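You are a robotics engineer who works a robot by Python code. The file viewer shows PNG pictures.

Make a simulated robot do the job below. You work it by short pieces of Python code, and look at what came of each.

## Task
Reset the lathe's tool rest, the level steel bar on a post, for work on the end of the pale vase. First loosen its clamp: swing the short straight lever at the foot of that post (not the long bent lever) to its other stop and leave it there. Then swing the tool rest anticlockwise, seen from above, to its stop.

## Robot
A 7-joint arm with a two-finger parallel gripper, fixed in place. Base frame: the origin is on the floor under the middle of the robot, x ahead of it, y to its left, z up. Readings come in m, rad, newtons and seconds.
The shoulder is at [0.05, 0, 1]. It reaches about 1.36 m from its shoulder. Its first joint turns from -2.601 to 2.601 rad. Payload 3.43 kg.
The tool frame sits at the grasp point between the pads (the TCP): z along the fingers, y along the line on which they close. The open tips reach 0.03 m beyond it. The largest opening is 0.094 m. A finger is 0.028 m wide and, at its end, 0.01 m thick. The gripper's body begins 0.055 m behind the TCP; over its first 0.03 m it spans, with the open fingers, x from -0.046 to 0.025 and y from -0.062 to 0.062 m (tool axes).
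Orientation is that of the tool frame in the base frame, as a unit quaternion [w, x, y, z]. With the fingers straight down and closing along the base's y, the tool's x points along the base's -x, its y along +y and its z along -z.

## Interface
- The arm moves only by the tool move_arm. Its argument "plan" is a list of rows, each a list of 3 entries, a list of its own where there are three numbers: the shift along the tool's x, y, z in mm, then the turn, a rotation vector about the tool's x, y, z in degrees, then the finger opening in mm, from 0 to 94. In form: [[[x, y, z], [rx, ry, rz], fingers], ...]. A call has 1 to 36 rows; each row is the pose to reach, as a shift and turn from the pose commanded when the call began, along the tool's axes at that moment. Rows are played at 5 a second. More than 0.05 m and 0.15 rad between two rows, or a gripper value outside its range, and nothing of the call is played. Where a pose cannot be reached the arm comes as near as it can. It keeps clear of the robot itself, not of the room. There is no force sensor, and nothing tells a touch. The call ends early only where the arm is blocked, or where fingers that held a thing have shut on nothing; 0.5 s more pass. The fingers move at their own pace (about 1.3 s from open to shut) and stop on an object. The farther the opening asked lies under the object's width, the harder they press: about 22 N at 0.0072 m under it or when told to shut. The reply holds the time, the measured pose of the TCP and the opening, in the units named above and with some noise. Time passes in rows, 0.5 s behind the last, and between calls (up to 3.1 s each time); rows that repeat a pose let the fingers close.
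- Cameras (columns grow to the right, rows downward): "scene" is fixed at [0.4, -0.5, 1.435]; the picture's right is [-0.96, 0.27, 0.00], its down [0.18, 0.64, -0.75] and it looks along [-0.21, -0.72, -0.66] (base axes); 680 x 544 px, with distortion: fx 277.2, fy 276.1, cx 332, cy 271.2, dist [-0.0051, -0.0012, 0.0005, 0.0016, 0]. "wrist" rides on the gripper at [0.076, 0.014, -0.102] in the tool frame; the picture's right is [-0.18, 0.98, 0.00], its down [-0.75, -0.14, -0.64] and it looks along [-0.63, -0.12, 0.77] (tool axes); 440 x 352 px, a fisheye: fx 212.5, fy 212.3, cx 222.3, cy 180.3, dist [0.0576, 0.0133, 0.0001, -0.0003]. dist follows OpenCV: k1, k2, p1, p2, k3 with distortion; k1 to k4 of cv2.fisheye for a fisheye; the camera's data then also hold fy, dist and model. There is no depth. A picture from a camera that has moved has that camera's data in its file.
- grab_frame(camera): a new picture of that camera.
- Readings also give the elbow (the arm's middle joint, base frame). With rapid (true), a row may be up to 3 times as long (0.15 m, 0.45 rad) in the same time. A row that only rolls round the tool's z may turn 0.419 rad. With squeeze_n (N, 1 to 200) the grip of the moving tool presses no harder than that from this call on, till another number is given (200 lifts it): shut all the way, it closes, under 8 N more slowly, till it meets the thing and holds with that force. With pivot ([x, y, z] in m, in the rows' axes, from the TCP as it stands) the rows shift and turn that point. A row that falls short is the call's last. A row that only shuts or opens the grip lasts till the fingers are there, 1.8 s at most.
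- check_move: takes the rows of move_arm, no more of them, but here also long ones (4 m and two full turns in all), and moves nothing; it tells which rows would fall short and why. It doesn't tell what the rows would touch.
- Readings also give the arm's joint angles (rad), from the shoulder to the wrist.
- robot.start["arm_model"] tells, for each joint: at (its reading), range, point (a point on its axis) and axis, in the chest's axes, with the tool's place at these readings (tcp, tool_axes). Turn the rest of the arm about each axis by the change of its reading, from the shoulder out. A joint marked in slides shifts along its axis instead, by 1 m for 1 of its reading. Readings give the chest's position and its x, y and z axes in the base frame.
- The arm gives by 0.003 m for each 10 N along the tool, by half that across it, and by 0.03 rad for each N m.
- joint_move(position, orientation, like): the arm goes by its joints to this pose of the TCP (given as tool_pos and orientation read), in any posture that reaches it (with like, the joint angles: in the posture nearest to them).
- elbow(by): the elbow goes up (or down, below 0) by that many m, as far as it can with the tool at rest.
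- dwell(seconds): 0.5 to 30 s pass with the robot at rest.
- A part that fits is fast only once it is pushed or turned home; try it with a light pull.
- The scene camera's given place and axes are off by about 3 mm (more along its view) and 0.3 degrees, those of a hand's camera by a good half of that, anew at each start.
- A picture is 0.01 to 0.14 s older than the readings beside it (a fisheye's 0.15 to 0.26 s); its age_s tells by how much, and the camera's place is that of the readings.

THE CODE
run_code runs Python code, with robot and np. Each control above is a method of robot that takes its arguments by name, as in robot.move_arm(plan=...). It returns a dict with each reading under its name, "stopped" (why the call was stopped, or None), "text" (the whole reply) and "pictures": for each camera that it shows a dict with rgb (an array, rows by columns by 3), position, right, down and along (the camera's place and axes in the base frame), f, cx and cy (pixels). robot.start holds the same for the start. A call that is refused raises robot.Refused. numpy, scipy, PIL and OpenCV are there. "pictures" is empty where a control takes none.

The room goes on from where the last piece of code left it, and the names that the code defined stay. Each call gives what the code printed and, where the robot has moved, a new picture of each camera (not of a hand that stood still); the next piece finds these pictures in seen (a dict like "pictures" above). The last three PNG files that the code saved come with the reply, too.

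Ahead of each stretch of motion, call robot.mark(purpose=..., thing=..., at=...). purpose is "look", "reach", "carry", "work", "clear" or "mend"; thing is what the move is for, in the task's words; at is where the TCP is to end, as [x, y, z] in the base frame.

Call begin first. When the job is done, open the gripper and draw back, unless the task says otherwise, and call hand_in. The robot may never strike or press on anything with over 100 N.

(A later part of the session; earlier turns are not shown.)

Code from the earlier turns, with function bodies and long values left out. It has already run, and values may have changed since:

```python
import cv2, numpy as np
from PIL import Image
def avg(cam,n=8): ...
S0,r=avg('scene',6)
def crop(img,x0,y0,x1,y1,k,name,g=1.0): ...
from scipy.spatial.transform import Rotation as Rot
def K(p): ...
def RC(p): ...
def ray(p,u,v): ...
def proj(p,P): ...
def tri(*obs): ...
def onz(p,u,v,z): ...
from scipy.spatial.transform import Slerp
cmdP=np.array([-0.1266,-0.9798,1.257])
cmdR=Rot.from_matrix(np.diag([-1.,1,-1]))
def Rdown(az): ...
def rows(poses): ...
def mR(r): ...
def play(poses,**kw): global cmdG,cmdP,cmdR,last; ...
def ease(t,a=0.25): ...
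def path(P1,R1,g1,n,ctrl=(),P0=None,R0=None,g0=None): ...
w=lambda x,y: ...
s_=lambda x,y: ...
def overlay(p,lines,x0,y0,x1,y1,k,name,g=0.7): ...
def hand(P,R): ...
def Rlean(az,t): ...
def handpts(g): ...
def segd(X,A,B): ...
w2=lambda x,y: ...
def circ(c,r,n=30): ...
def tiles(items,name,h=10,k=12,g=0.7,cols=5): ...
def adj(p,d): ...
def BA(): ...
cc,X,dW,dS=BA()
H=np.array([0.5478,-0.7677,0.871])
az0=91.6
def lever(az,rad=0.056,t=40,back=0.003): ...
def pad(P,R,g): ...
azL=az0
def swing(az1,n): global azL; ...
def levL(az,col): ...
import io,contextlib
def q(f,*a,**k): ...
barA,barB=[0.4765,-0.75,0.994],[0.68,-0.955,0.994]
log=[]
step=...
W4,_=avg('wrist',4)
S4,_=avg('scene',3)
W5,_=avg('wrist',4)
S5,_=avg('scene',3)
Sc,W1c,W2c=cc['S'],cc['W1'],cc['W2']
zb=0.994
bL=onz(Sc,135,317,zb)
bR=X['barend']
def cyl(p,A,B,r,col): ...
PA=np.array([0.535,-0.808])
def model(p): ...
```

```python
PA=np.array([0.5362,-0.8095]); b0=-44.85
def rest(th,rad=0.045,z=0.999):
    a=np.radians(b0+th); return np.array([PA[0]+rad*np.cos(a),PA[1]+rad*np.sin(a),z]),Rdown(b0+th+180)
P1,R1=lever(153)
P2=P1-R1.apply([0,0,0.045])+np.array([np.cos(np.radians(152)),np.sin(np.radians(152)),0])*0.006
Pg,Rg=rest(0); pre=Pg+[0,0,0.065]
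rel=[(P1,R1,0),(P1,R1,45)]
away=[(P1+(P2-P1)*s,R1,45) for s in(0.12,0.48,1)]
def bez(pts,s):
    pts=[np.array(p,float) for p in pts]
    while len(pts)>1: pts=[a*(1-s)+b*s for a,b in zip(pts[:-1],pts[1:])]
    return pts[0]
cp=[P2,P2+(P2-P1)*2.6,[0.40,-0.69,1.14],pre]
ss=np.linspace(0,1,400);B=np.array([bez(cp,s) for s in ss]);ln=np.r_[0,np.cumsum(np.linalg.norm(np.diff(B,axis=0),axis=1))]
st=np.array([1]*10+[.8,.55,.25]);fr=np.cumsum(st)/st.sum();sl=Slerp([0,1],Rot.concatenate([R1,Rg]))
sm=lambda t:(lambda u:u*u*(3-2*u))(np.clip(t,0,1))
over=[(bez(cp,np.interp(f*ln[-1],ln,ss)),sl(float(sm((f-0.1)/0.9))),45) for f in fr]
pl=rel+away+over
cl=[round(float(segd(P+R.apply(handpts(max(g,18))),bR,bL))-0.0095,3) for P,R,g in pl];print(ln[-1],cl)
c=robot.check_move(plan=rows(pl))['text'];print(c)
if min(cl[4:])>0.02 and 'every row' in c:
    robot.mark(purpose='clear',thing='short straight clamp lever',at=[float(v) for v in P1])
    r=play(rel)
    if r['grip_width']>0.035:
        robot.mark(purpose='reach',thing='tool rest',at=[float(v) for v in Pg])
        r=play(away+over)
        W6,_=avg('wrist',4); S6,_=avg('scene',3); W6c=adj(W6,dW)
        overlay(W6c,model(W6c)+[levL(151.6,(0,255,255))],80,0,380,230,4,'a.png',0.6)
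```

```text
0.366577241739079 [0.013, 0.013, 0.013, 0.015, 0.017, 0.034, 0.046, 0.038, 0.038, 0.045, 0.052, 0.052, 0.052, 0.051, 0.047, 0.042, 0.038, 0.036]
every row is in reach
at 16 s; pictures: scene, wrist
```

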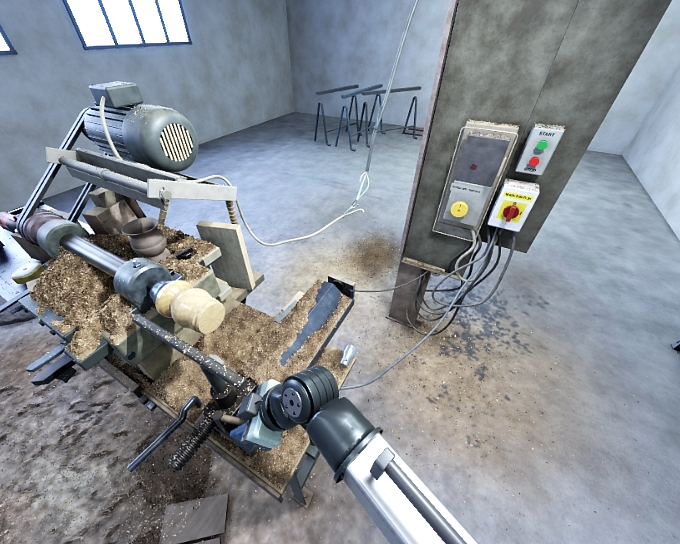

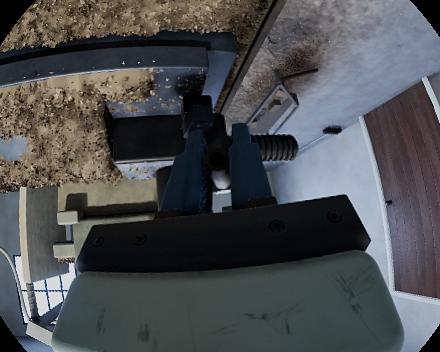

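```python
robot.mark(purpose='clear',thing='short straight clamp lever',at=[float(v) for v in P1])
r=play(rel)
if r['grip_width']>0.035:
    robot.mark(purpose='reach',thing='tool rest',at=[float(v) for v in Pg])
    r=play(away+over)
    W6,_=avg('wrist',4); S6,_=avg('scene',3); W6c=adj(W6,dW)
    overlay(W6c,model(W6c)+[levL(151.6,(0,255,255))],80,0,380,230,4,'a.png',0.6)
```

```text
clock: 17.3
tool_pos: [0.4957, -0.7412, 0.8729]
orientation: [0.332, 0.219, 0.914, -0.078]
grip_width: 0.0448
joint angles: [1.119, 1.606, 0.129, 0.129, 0.459, -1.065, -0.761]
elbow: [0.3413, -0.5915, 1.022]
joints allow a turn about the tool's z of: [3.665, -2.094]
chest position: [0.0004, -0.0006, 1.0004]
chest axes: [[1.0, 0.0, 0.0], [0.0, 1.0, 0.0], [0.0, 0.0, 1.0]]
stopped None err mm [-0.4855  0.2011 -0.3981] deg [0.1958 0.0271 0.1103]
clock: 21.0
tool_pos: [0.568, -0.8399, 1.0641]
orientation: [-0.001, 0.383, 0.924, -0.001]
grip_width: 0.0448
joint angles: [1.018, 1.833, 0.262, 0.262, -0.002, -1.833, -0.232]
elbow: [0.5198, -0.7596, 1.2385]
joints allow a turn about the tool's z of: [3.142, -2.618]
chest position: [0.0004, -0.0006, 1.0004]
chest axes: [[1.0, 0.0, 0.0], [0.0, 1.0, 0.0], [0.0, 0.0, 1.0]]
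stopped None err mm [-0.103   1.3364  0.1   ] deg [-0.0622  0.1496 -0.1782]
at 21 s; pictures: scene, wrist, a.png
```

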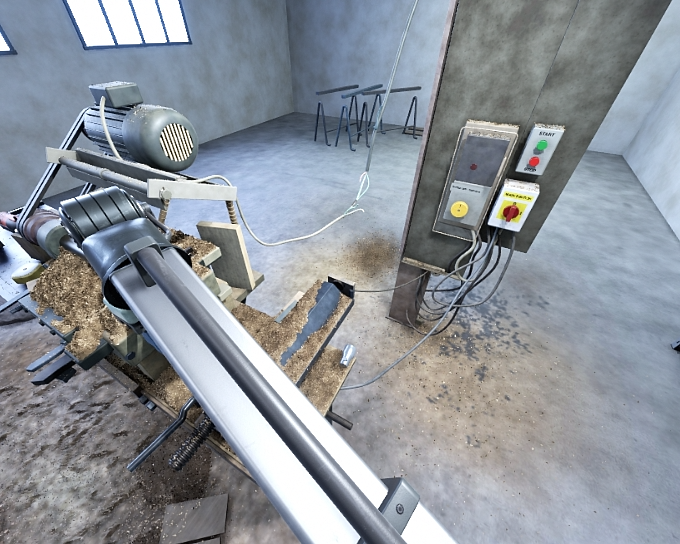

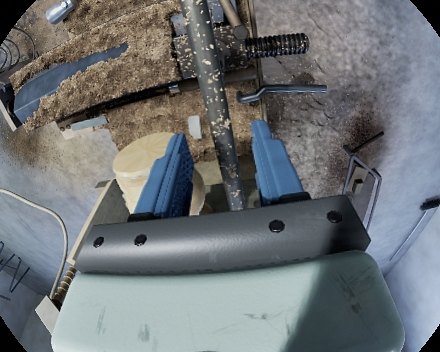

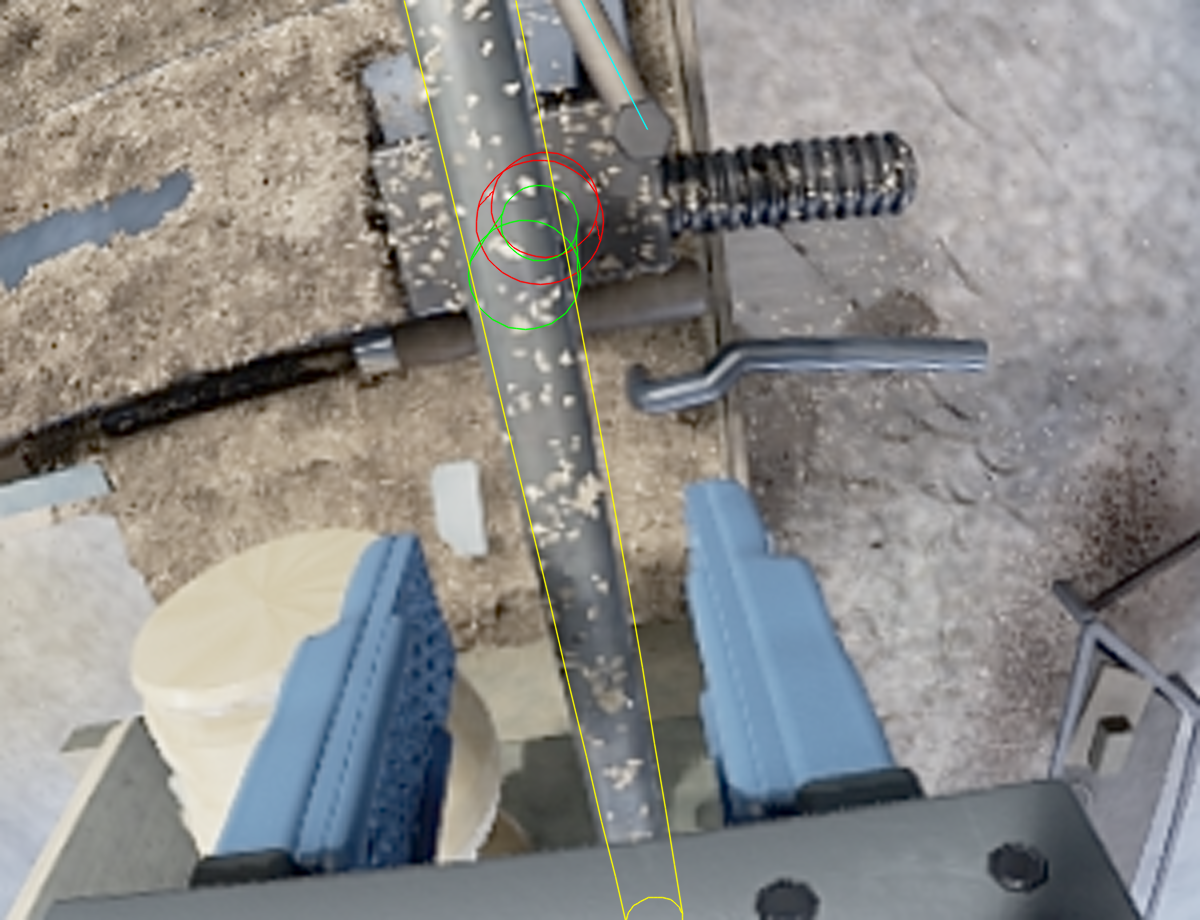

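```python
w6=lambda x,y:(W6c,80+x/4-.5,y/4-.5)
sa=lambda x,y:(Sc,120+x/7-.5,300+y/7-.5)
V,e=tri(w6(265,603),sa(640,130));print('vase end',V,e)
u=np.array([np.cos(np.radians(b0)),np.sin(np.radians(b0)),0]);n=np.array([-u[1],u[0],0])
print('along,lat',(V-[*PA,0])@u,(V-[*PA,0])@n)
for a,b in (((585,490),(332,262)),((510,247),(615,428))):
    Q,e=tri(w6(*a),sa(*b));print(Q,e,(Q-[*PA,0])@u,(Q-[*PA,0])@n)
for x,y in((461,0),(543,400),(585,620),(628,835)):
    Q=onz(*w6(x,y),0.994);print((Q-[*PA,0])@u,(Q-[*PA,0])@n)
vm=lambda p:cyl(p,V,V+u*0.01,0.03,(255,0,0))+cyl(p,V+u*0.055,V+u*0.065,0.042,(0,255,0))
overlay(W6c,vm(W6c),80,80,300,230,4,'a.png',0.8)
overlay(Sc,vm(Sc),130,260,260,370,6,'b.png',0.8)
```

```text
vase end [ 0.5245 -0.8879  1.0172] [0.0017, 0.0017]
along,lat 0.04700438624147182 -0.06379789957686999
[ 0.5546 -0.8017  1.0902] [0.0088, 0.0088] 0.007528897913623217 0.01853352803946212
[ 0.5305 -0.8027  1.0049] [0.0006, 0.0006] -0.008853427923571223 0.0008302694102863733
-0.05470843308395219 0.0003663399241875481
0.024790744879978014 -0.0008186867514850132
0.08057539710108737 -0.00194471396967954
0.15824800447779264 -0.0025697604851503473
at 21 s; pictures: a.png, b.png
```

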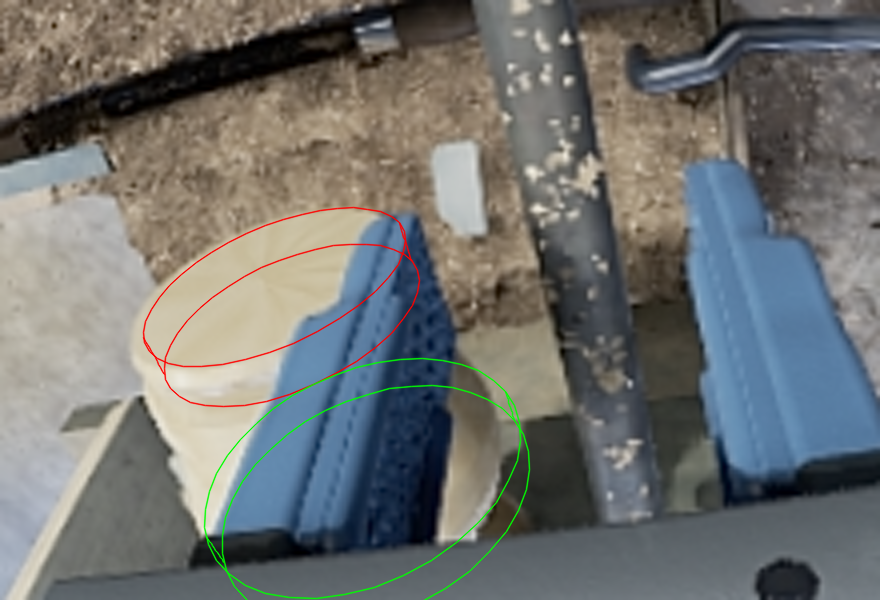

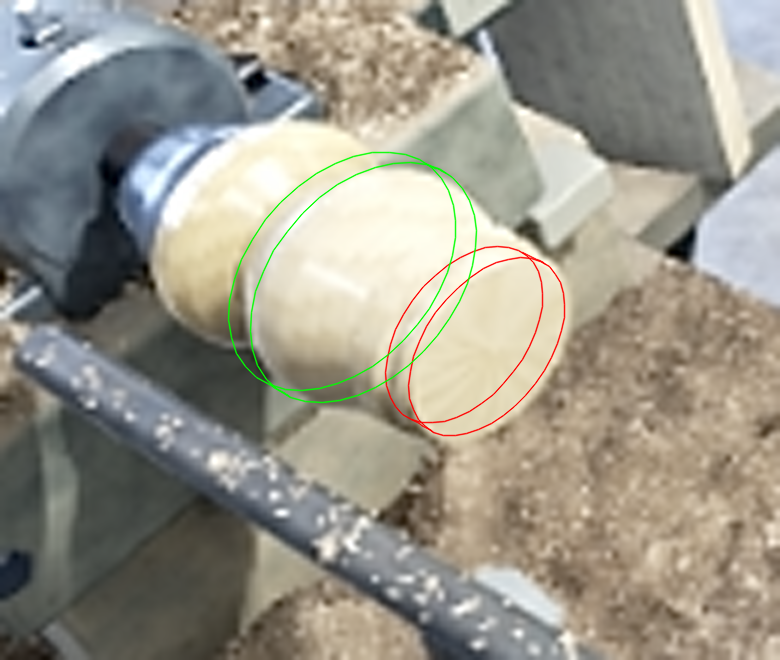

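```python
b0=-45.6; PA=np.array([0.5359,-0.8098])
RAD=-0.056
def rest(th,z=1.000):
    a=np.radians(b0+th); return np.array([PA[0]+RAD*np.cos(a),PA[1]+RAD*np.sin(a),z]),Rdown(b0+th+180)
Pg,Rg=rest(0)
pl=path(Pg,Rg,45,7,ctrl=[Pg+[0,0,0.064]])+[(Pg,Rg,0)]
print(robot.check_move(plan=rows(pl+[(*rest(t),0) for t in range(8,105,8)]))['text'])
robot.mark(purpose='reach',thing='tool rest',at=[float(v) for v in Pg])
r=play(pl)
W7,_=avg('wrist',4); W7c=adj(W7,dW)
overlay(W7c,model(W7c)+[levL(151.6,(0,255,255))],80,0,380,230,4,'a.png',0.6)
```

```text
every row is in reach
clock: 23.5
tool_pos: [0.4952, -0.771, 1.0001]
orientation: [0.0, 0.385, 0.923, -0.002]
grip_width: 0.0233
joint angles: [1.045, 1.792, 0.206, 0.206, -0.002, -1.791, -0.257]
elbow: [0.4474, -0.687, 1.1787]
joints allow a turn about the tool's z of: [3.142, -2.618]
chest position: [0.0004, -0.0006, 1.0004]
chest axes: [[1.0, 0.0, 0.0], [0.0, 1.0, 0.0], [0.0, 0.0, 1.0]]
stopped None err mm [-1.5189 -1.2105  0.1   ] deg [-0.2113  0.0888  0.3162]
at 24 s; pictures: scene, wrist, a.png
```

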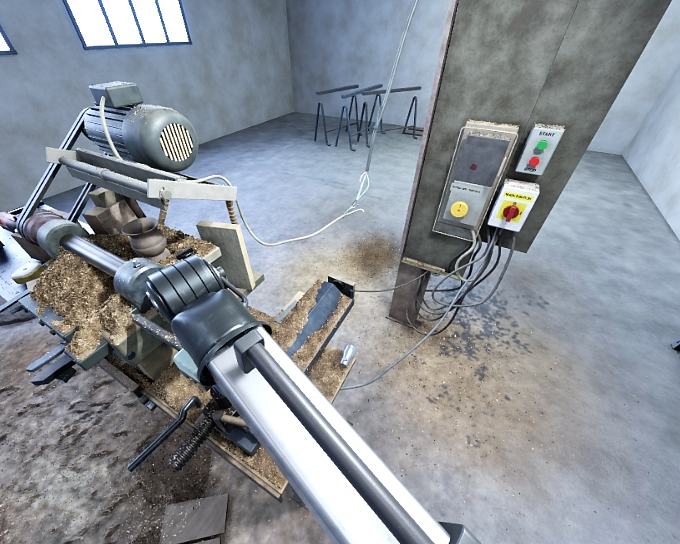

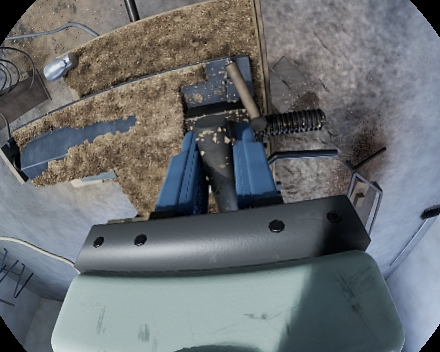

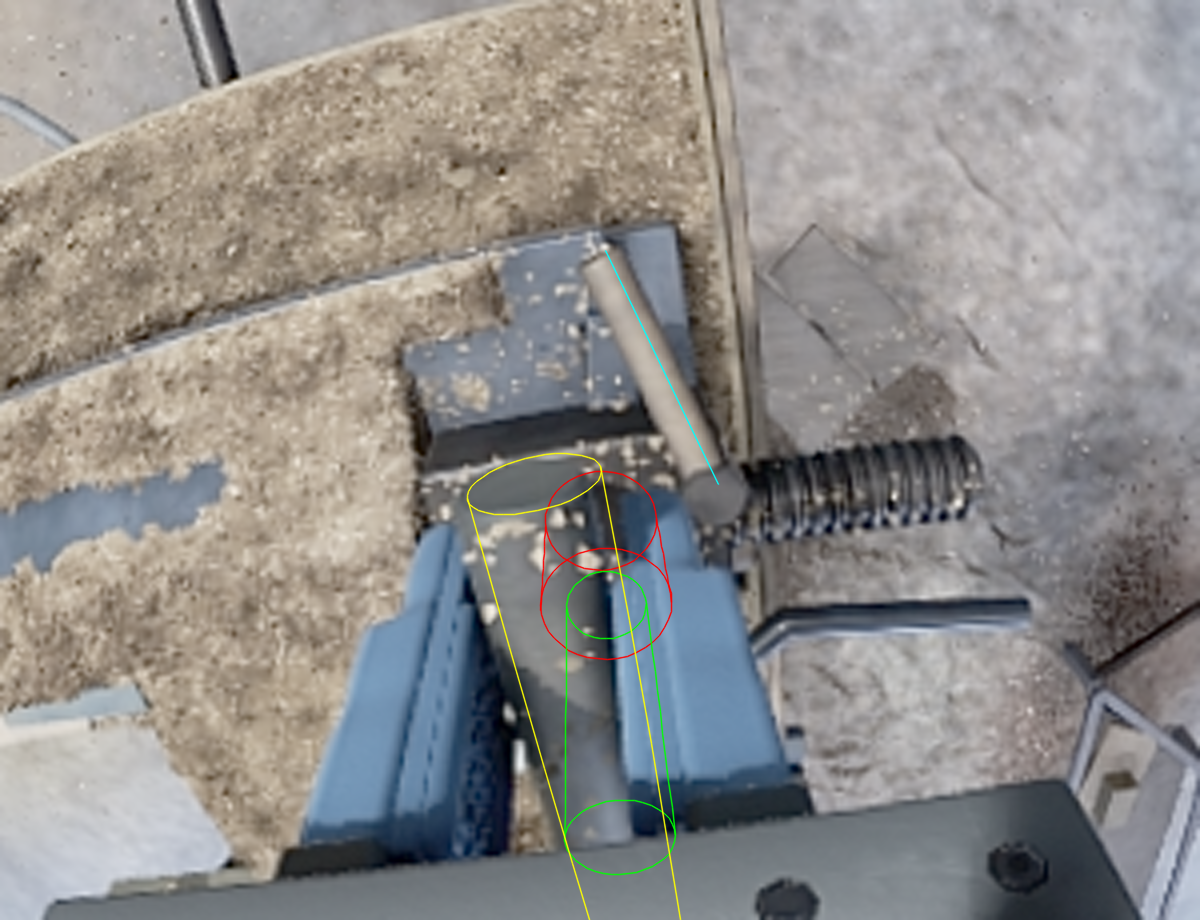

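```python
PA=np.array([0.5352,-0.8105]); th=0
def turn(t1,n):
    global th
    r=q(play,[(*rest(th+(t1-th)*min(1,ease(i/n))),0) for i in range(1,n+1)]); th=t1
    e=cmdR.inv().apply(np.array(r['tool_pos'])-cmdP)*1000; d=np.array(r['tool_pos'])[:2]-PA
    print(round(th,1),round((np.degrees(np.arctan2(d[1],d[0]))-b0)%360-180,1),e,np.degrees((mR(r)*cmdR.inv()).as_rotvec()),r['grip_width'],r['stopped'],r['chest axes'][0])
    return r,e
robot.mark(purpose='work',thing='tool rest',at=[float(v) for v in rest(75)[0]])
ok=lambda r,e: not r['stopped'] and e[1]<3.2 and np.linalg.norm(e)<4.5 and r['grip_width']<0.0243
r,e=turn(8,2)
if ok(r,e):
    r,e=turn(35,5)
    while ok(r,e) and th<90: r,e=turn(th+7,1)
W8,_=avg('wrist',4); W8c=adj(W8,dW); S8,_=avg('scene',3)
def barm(p,t,col):
    a=np.radians(b0+t);u=np.array([np.cos(a),np.sin(a),0]);c=np.array([*PA,0.994]);return cyl(p,c-0.084*u,c+0.2*u,0.0095,col)
overlay(W8c,barm(W8c,th,(255,255,0))+[levL(151.6,(0,255,255))],40,0,380,230,3,'a.png',0.6)
overlay(adj(S8,dS),barm(Sc,th,(255,255,0)),40,260,320,520,4,'b.png',0.6)
```

```text
8 7.1 [-0.7841  0.8965 -0.8   ] [-0.1085  0.0369  0.0418] 0.0233 None [1.0, 0.0001, 0.0]
35 34.0 [-0.5848  0.922   0.3   ] [-0.1246 -0.1035 -0.1829] 0.0233 None [1.0, 0.0, 0.0]
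42 41.7 [-0.0715  0.2888 -0.4   ] [-0.1217 -0.2254  0.0488] 0.0233 None [1.0, 0.0, 0.0]
49 49.4 [ 0.021  -0.3783 -1.6   ] [-0.1077 -0.2324 -0.1923] 0.0233 None [1.0, 0.0, 0.0]
56 50.1 [-0.8142  5.655  -1.9   ] [ 0.2697 -0.4356 -0.9964] 0.0249 None [1.0, 0.0, 0.0]
at 28 s; pictures: scene, wrist, a.png, b.png
```

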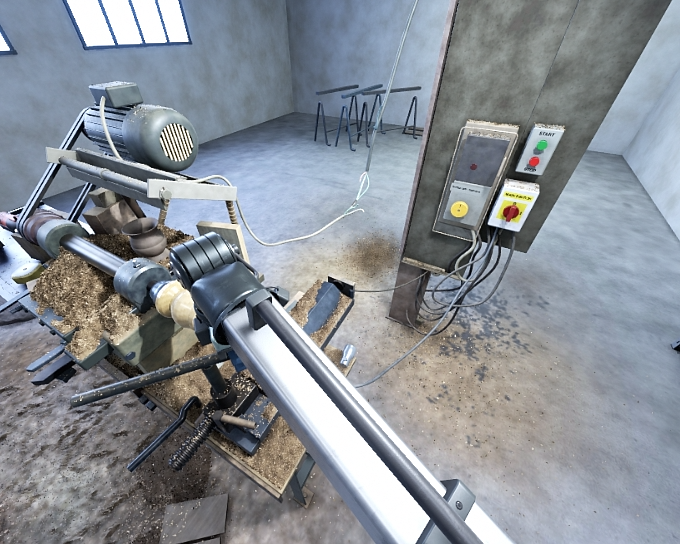

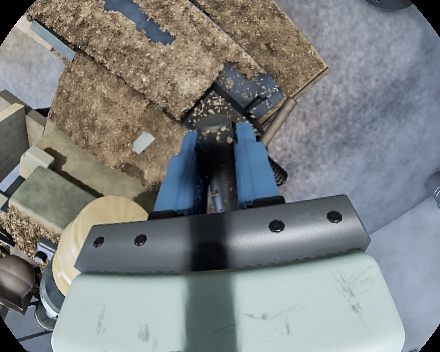

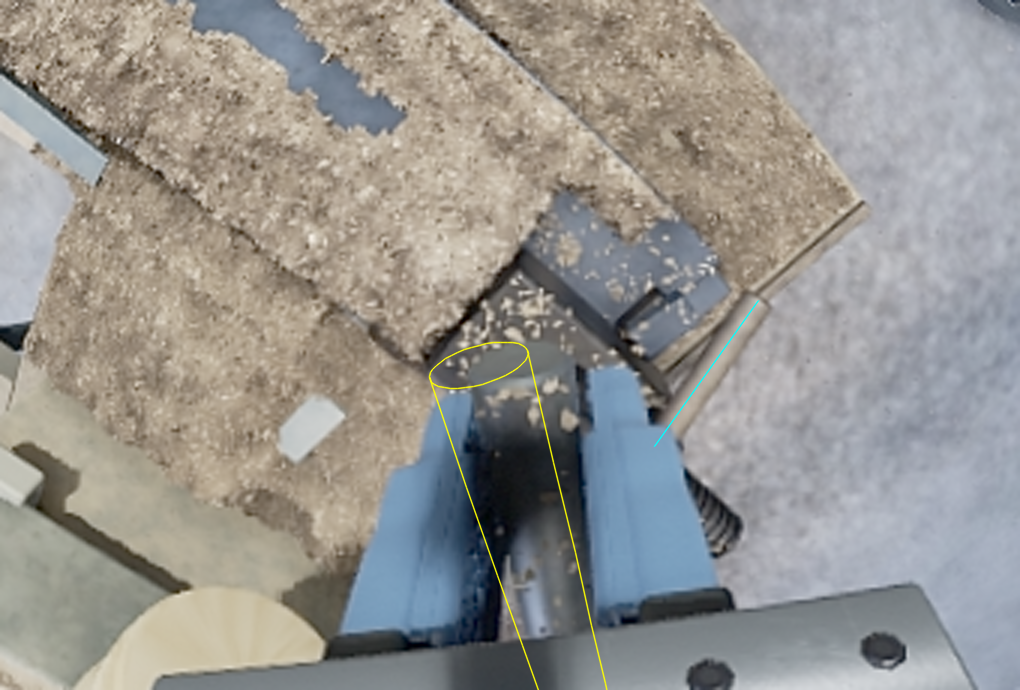

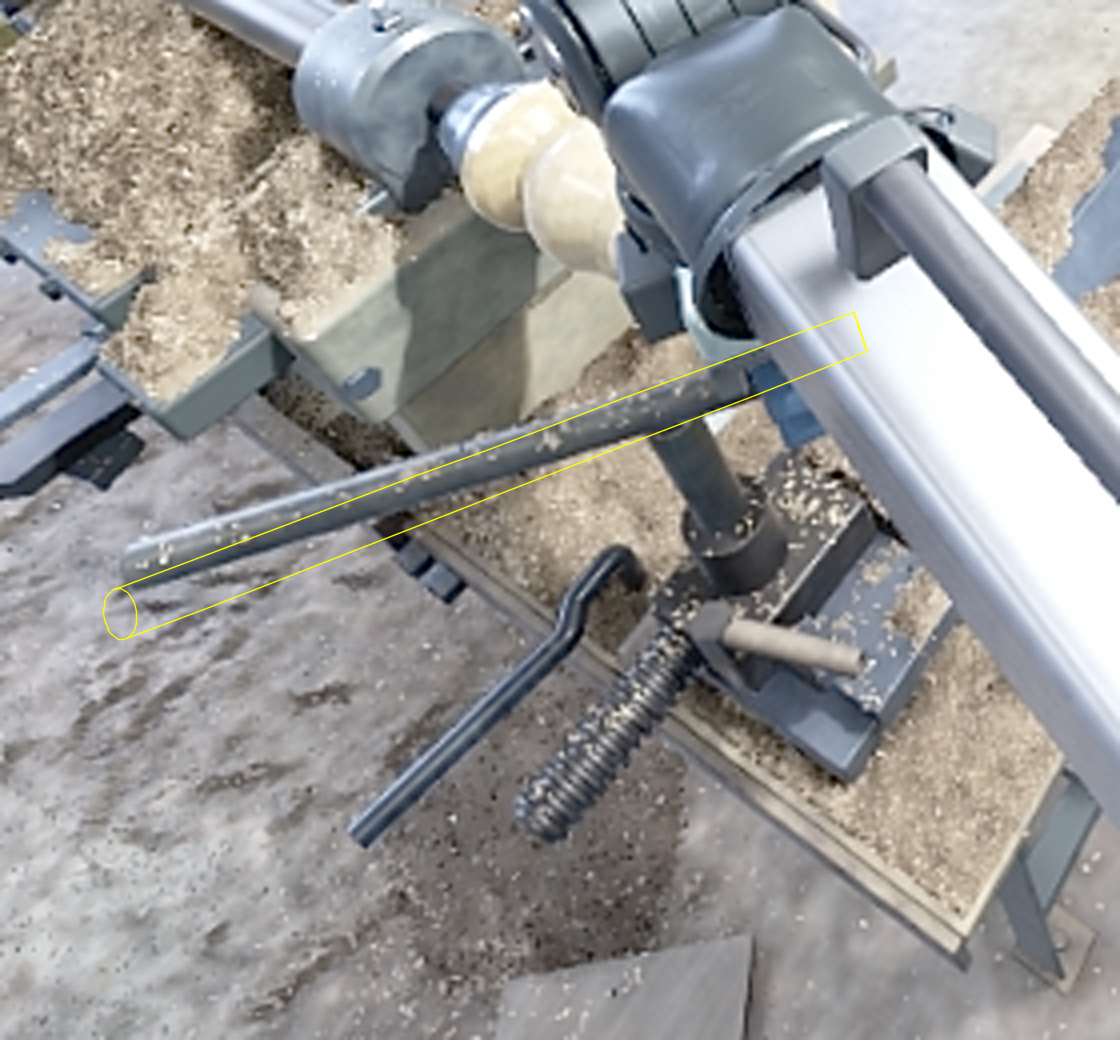

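```python
P1,R1=rest(51.5)
end=np.array([0.37,-0.76,1.13])
robot.mark(purpose='clear',thing='tool rest',at=[float(v) for v in end])
pl=[(P1,R1,0),(P1,R1,55)]+path(end,R1,55,10,ctrl=[P1+[0,0,0.08],P1+[0,0,0.13]],P0=P1,R0=R1,g0=55)
a=np.radians(b0+50.5);uu=np.array([np.cos(a),np.sin(a),0]);c0=np.array([*PA,0.994])
cl=[round(float(segd(P+R.apply(handpts(g)),c0-0.084*uu,c0+0.2*uu))-0.0095,3) for P,R,g in pl[1:]];print(cl)
c=robot.check_move(plan=rows(pl))['text'];print(c)
if min(cl)>0.008 and 'every row' in c:
    r=play(pl)
    S9,_=avg('scene',4)
    overlay(adj(S9,dS),barm(Sc,50.5,(255,255,0))+[levL(151.6,(0,255,255))],40,260,320,520,4,'a.png',0.6)
    def nrm(i): i=i.mean(2);return (i-i.mean())/i.std()
    im=np.hstack([S8['rgb'][380:420,60:110],S9['rgb'][380:420,60:110]]);im=np.vstack([im,np.hstack([S5['rgb'][400:440,208:258],S9['rgb'][400:440,208:258]])])
    crop(im,0,0,100,80,10,'b.png',0.7)
    Image.fromarray(np.clip(np.abs(S9['rgb']-S0['rgb'])*3,0,255).astype(np.uint8)).save('c.png')
```

```text
[0.017, 0.017, 0.017, 0.029, 0.047, 0.064, 0.078, 0.089, 0.1, 0.11, 0.115]
every row is in reach
clock: 31.2
tool_pos: [0.3701, -0.7598, 1.1301]
orientation: [0.003, -0.053, 0.999, -0.001]
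grip_width: 0.0548
joint angles: [1.173, 1.951, 0.194, 0.194, 0.003, -1.95, -1.276]
elbow: [0.3317, -0.6743, 1.2912]
joints allow a turn about the tool's z of: [0.698, -1.745]
chest position: [0.0003, -0.0006, 1.0004]
chest axes: [[1.0, 0.0, 0.0001], [0.0, 1.0, 0.0], [-0.0001, 0.0, 1.0]]
stopped None err mm [0.1 0.2 0.1] deg [-0.0967 -0.3491  0.1737]
at 31 s; pictures: scene, wrist, a.png, b.png, c.png
```

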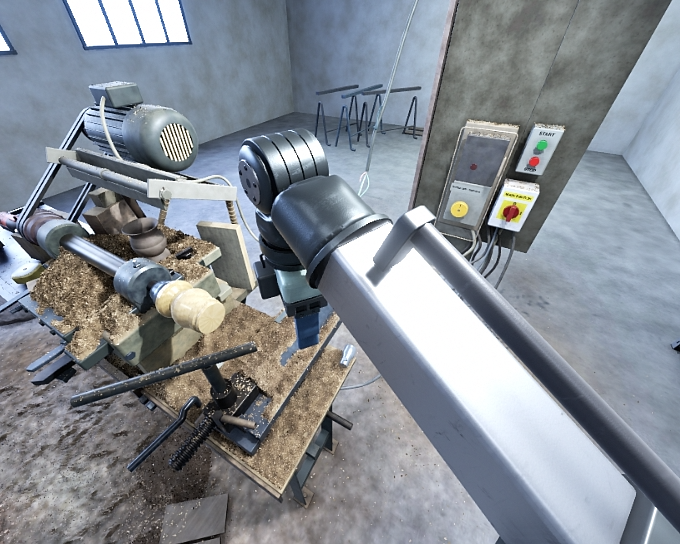

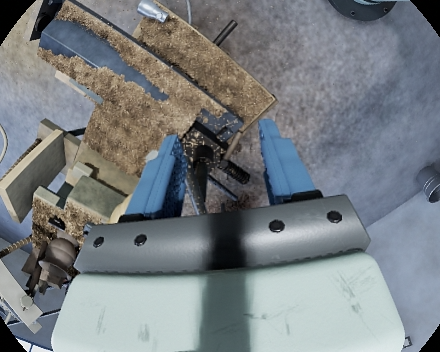

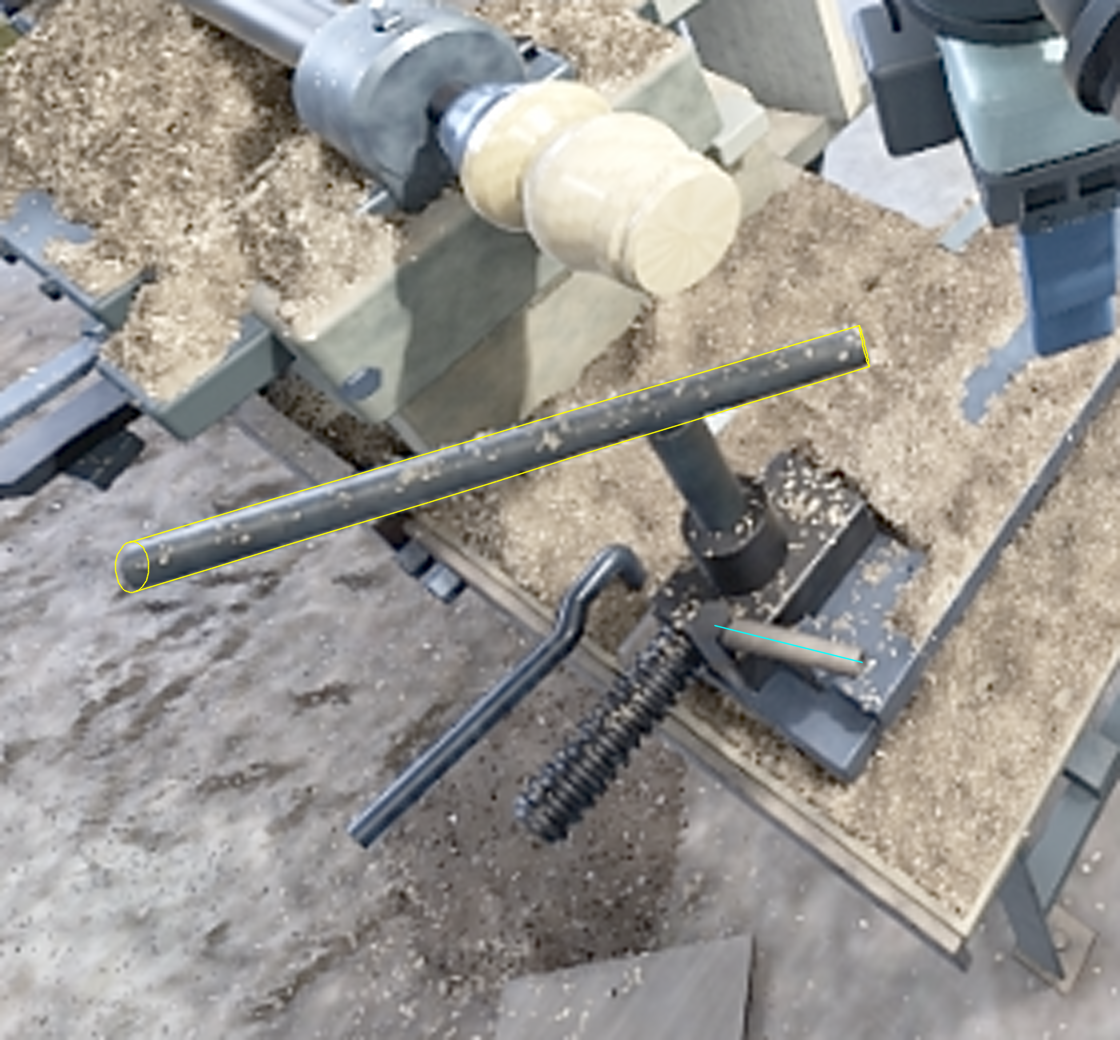

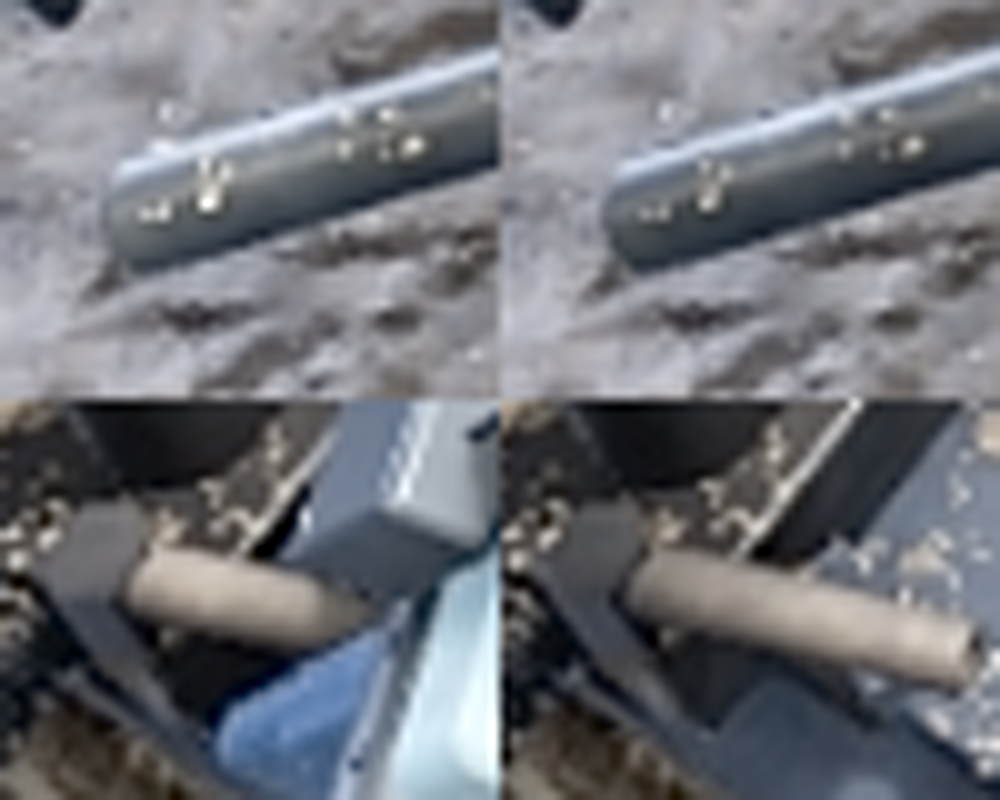

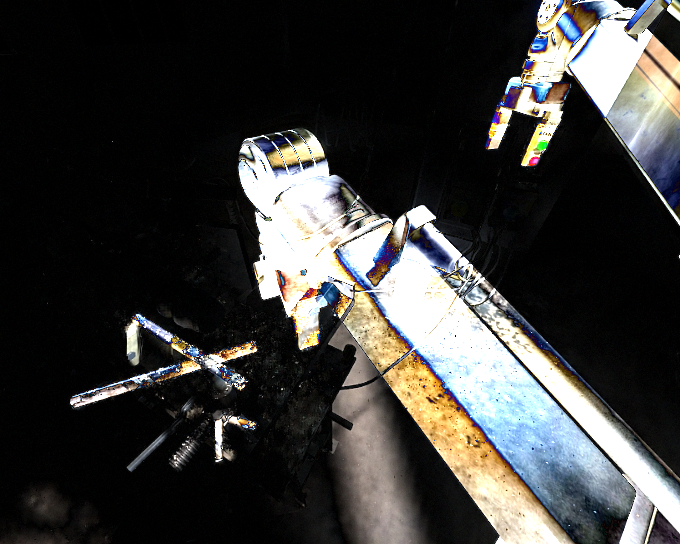

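Request:
hand_in()

```text
Handed in.
```

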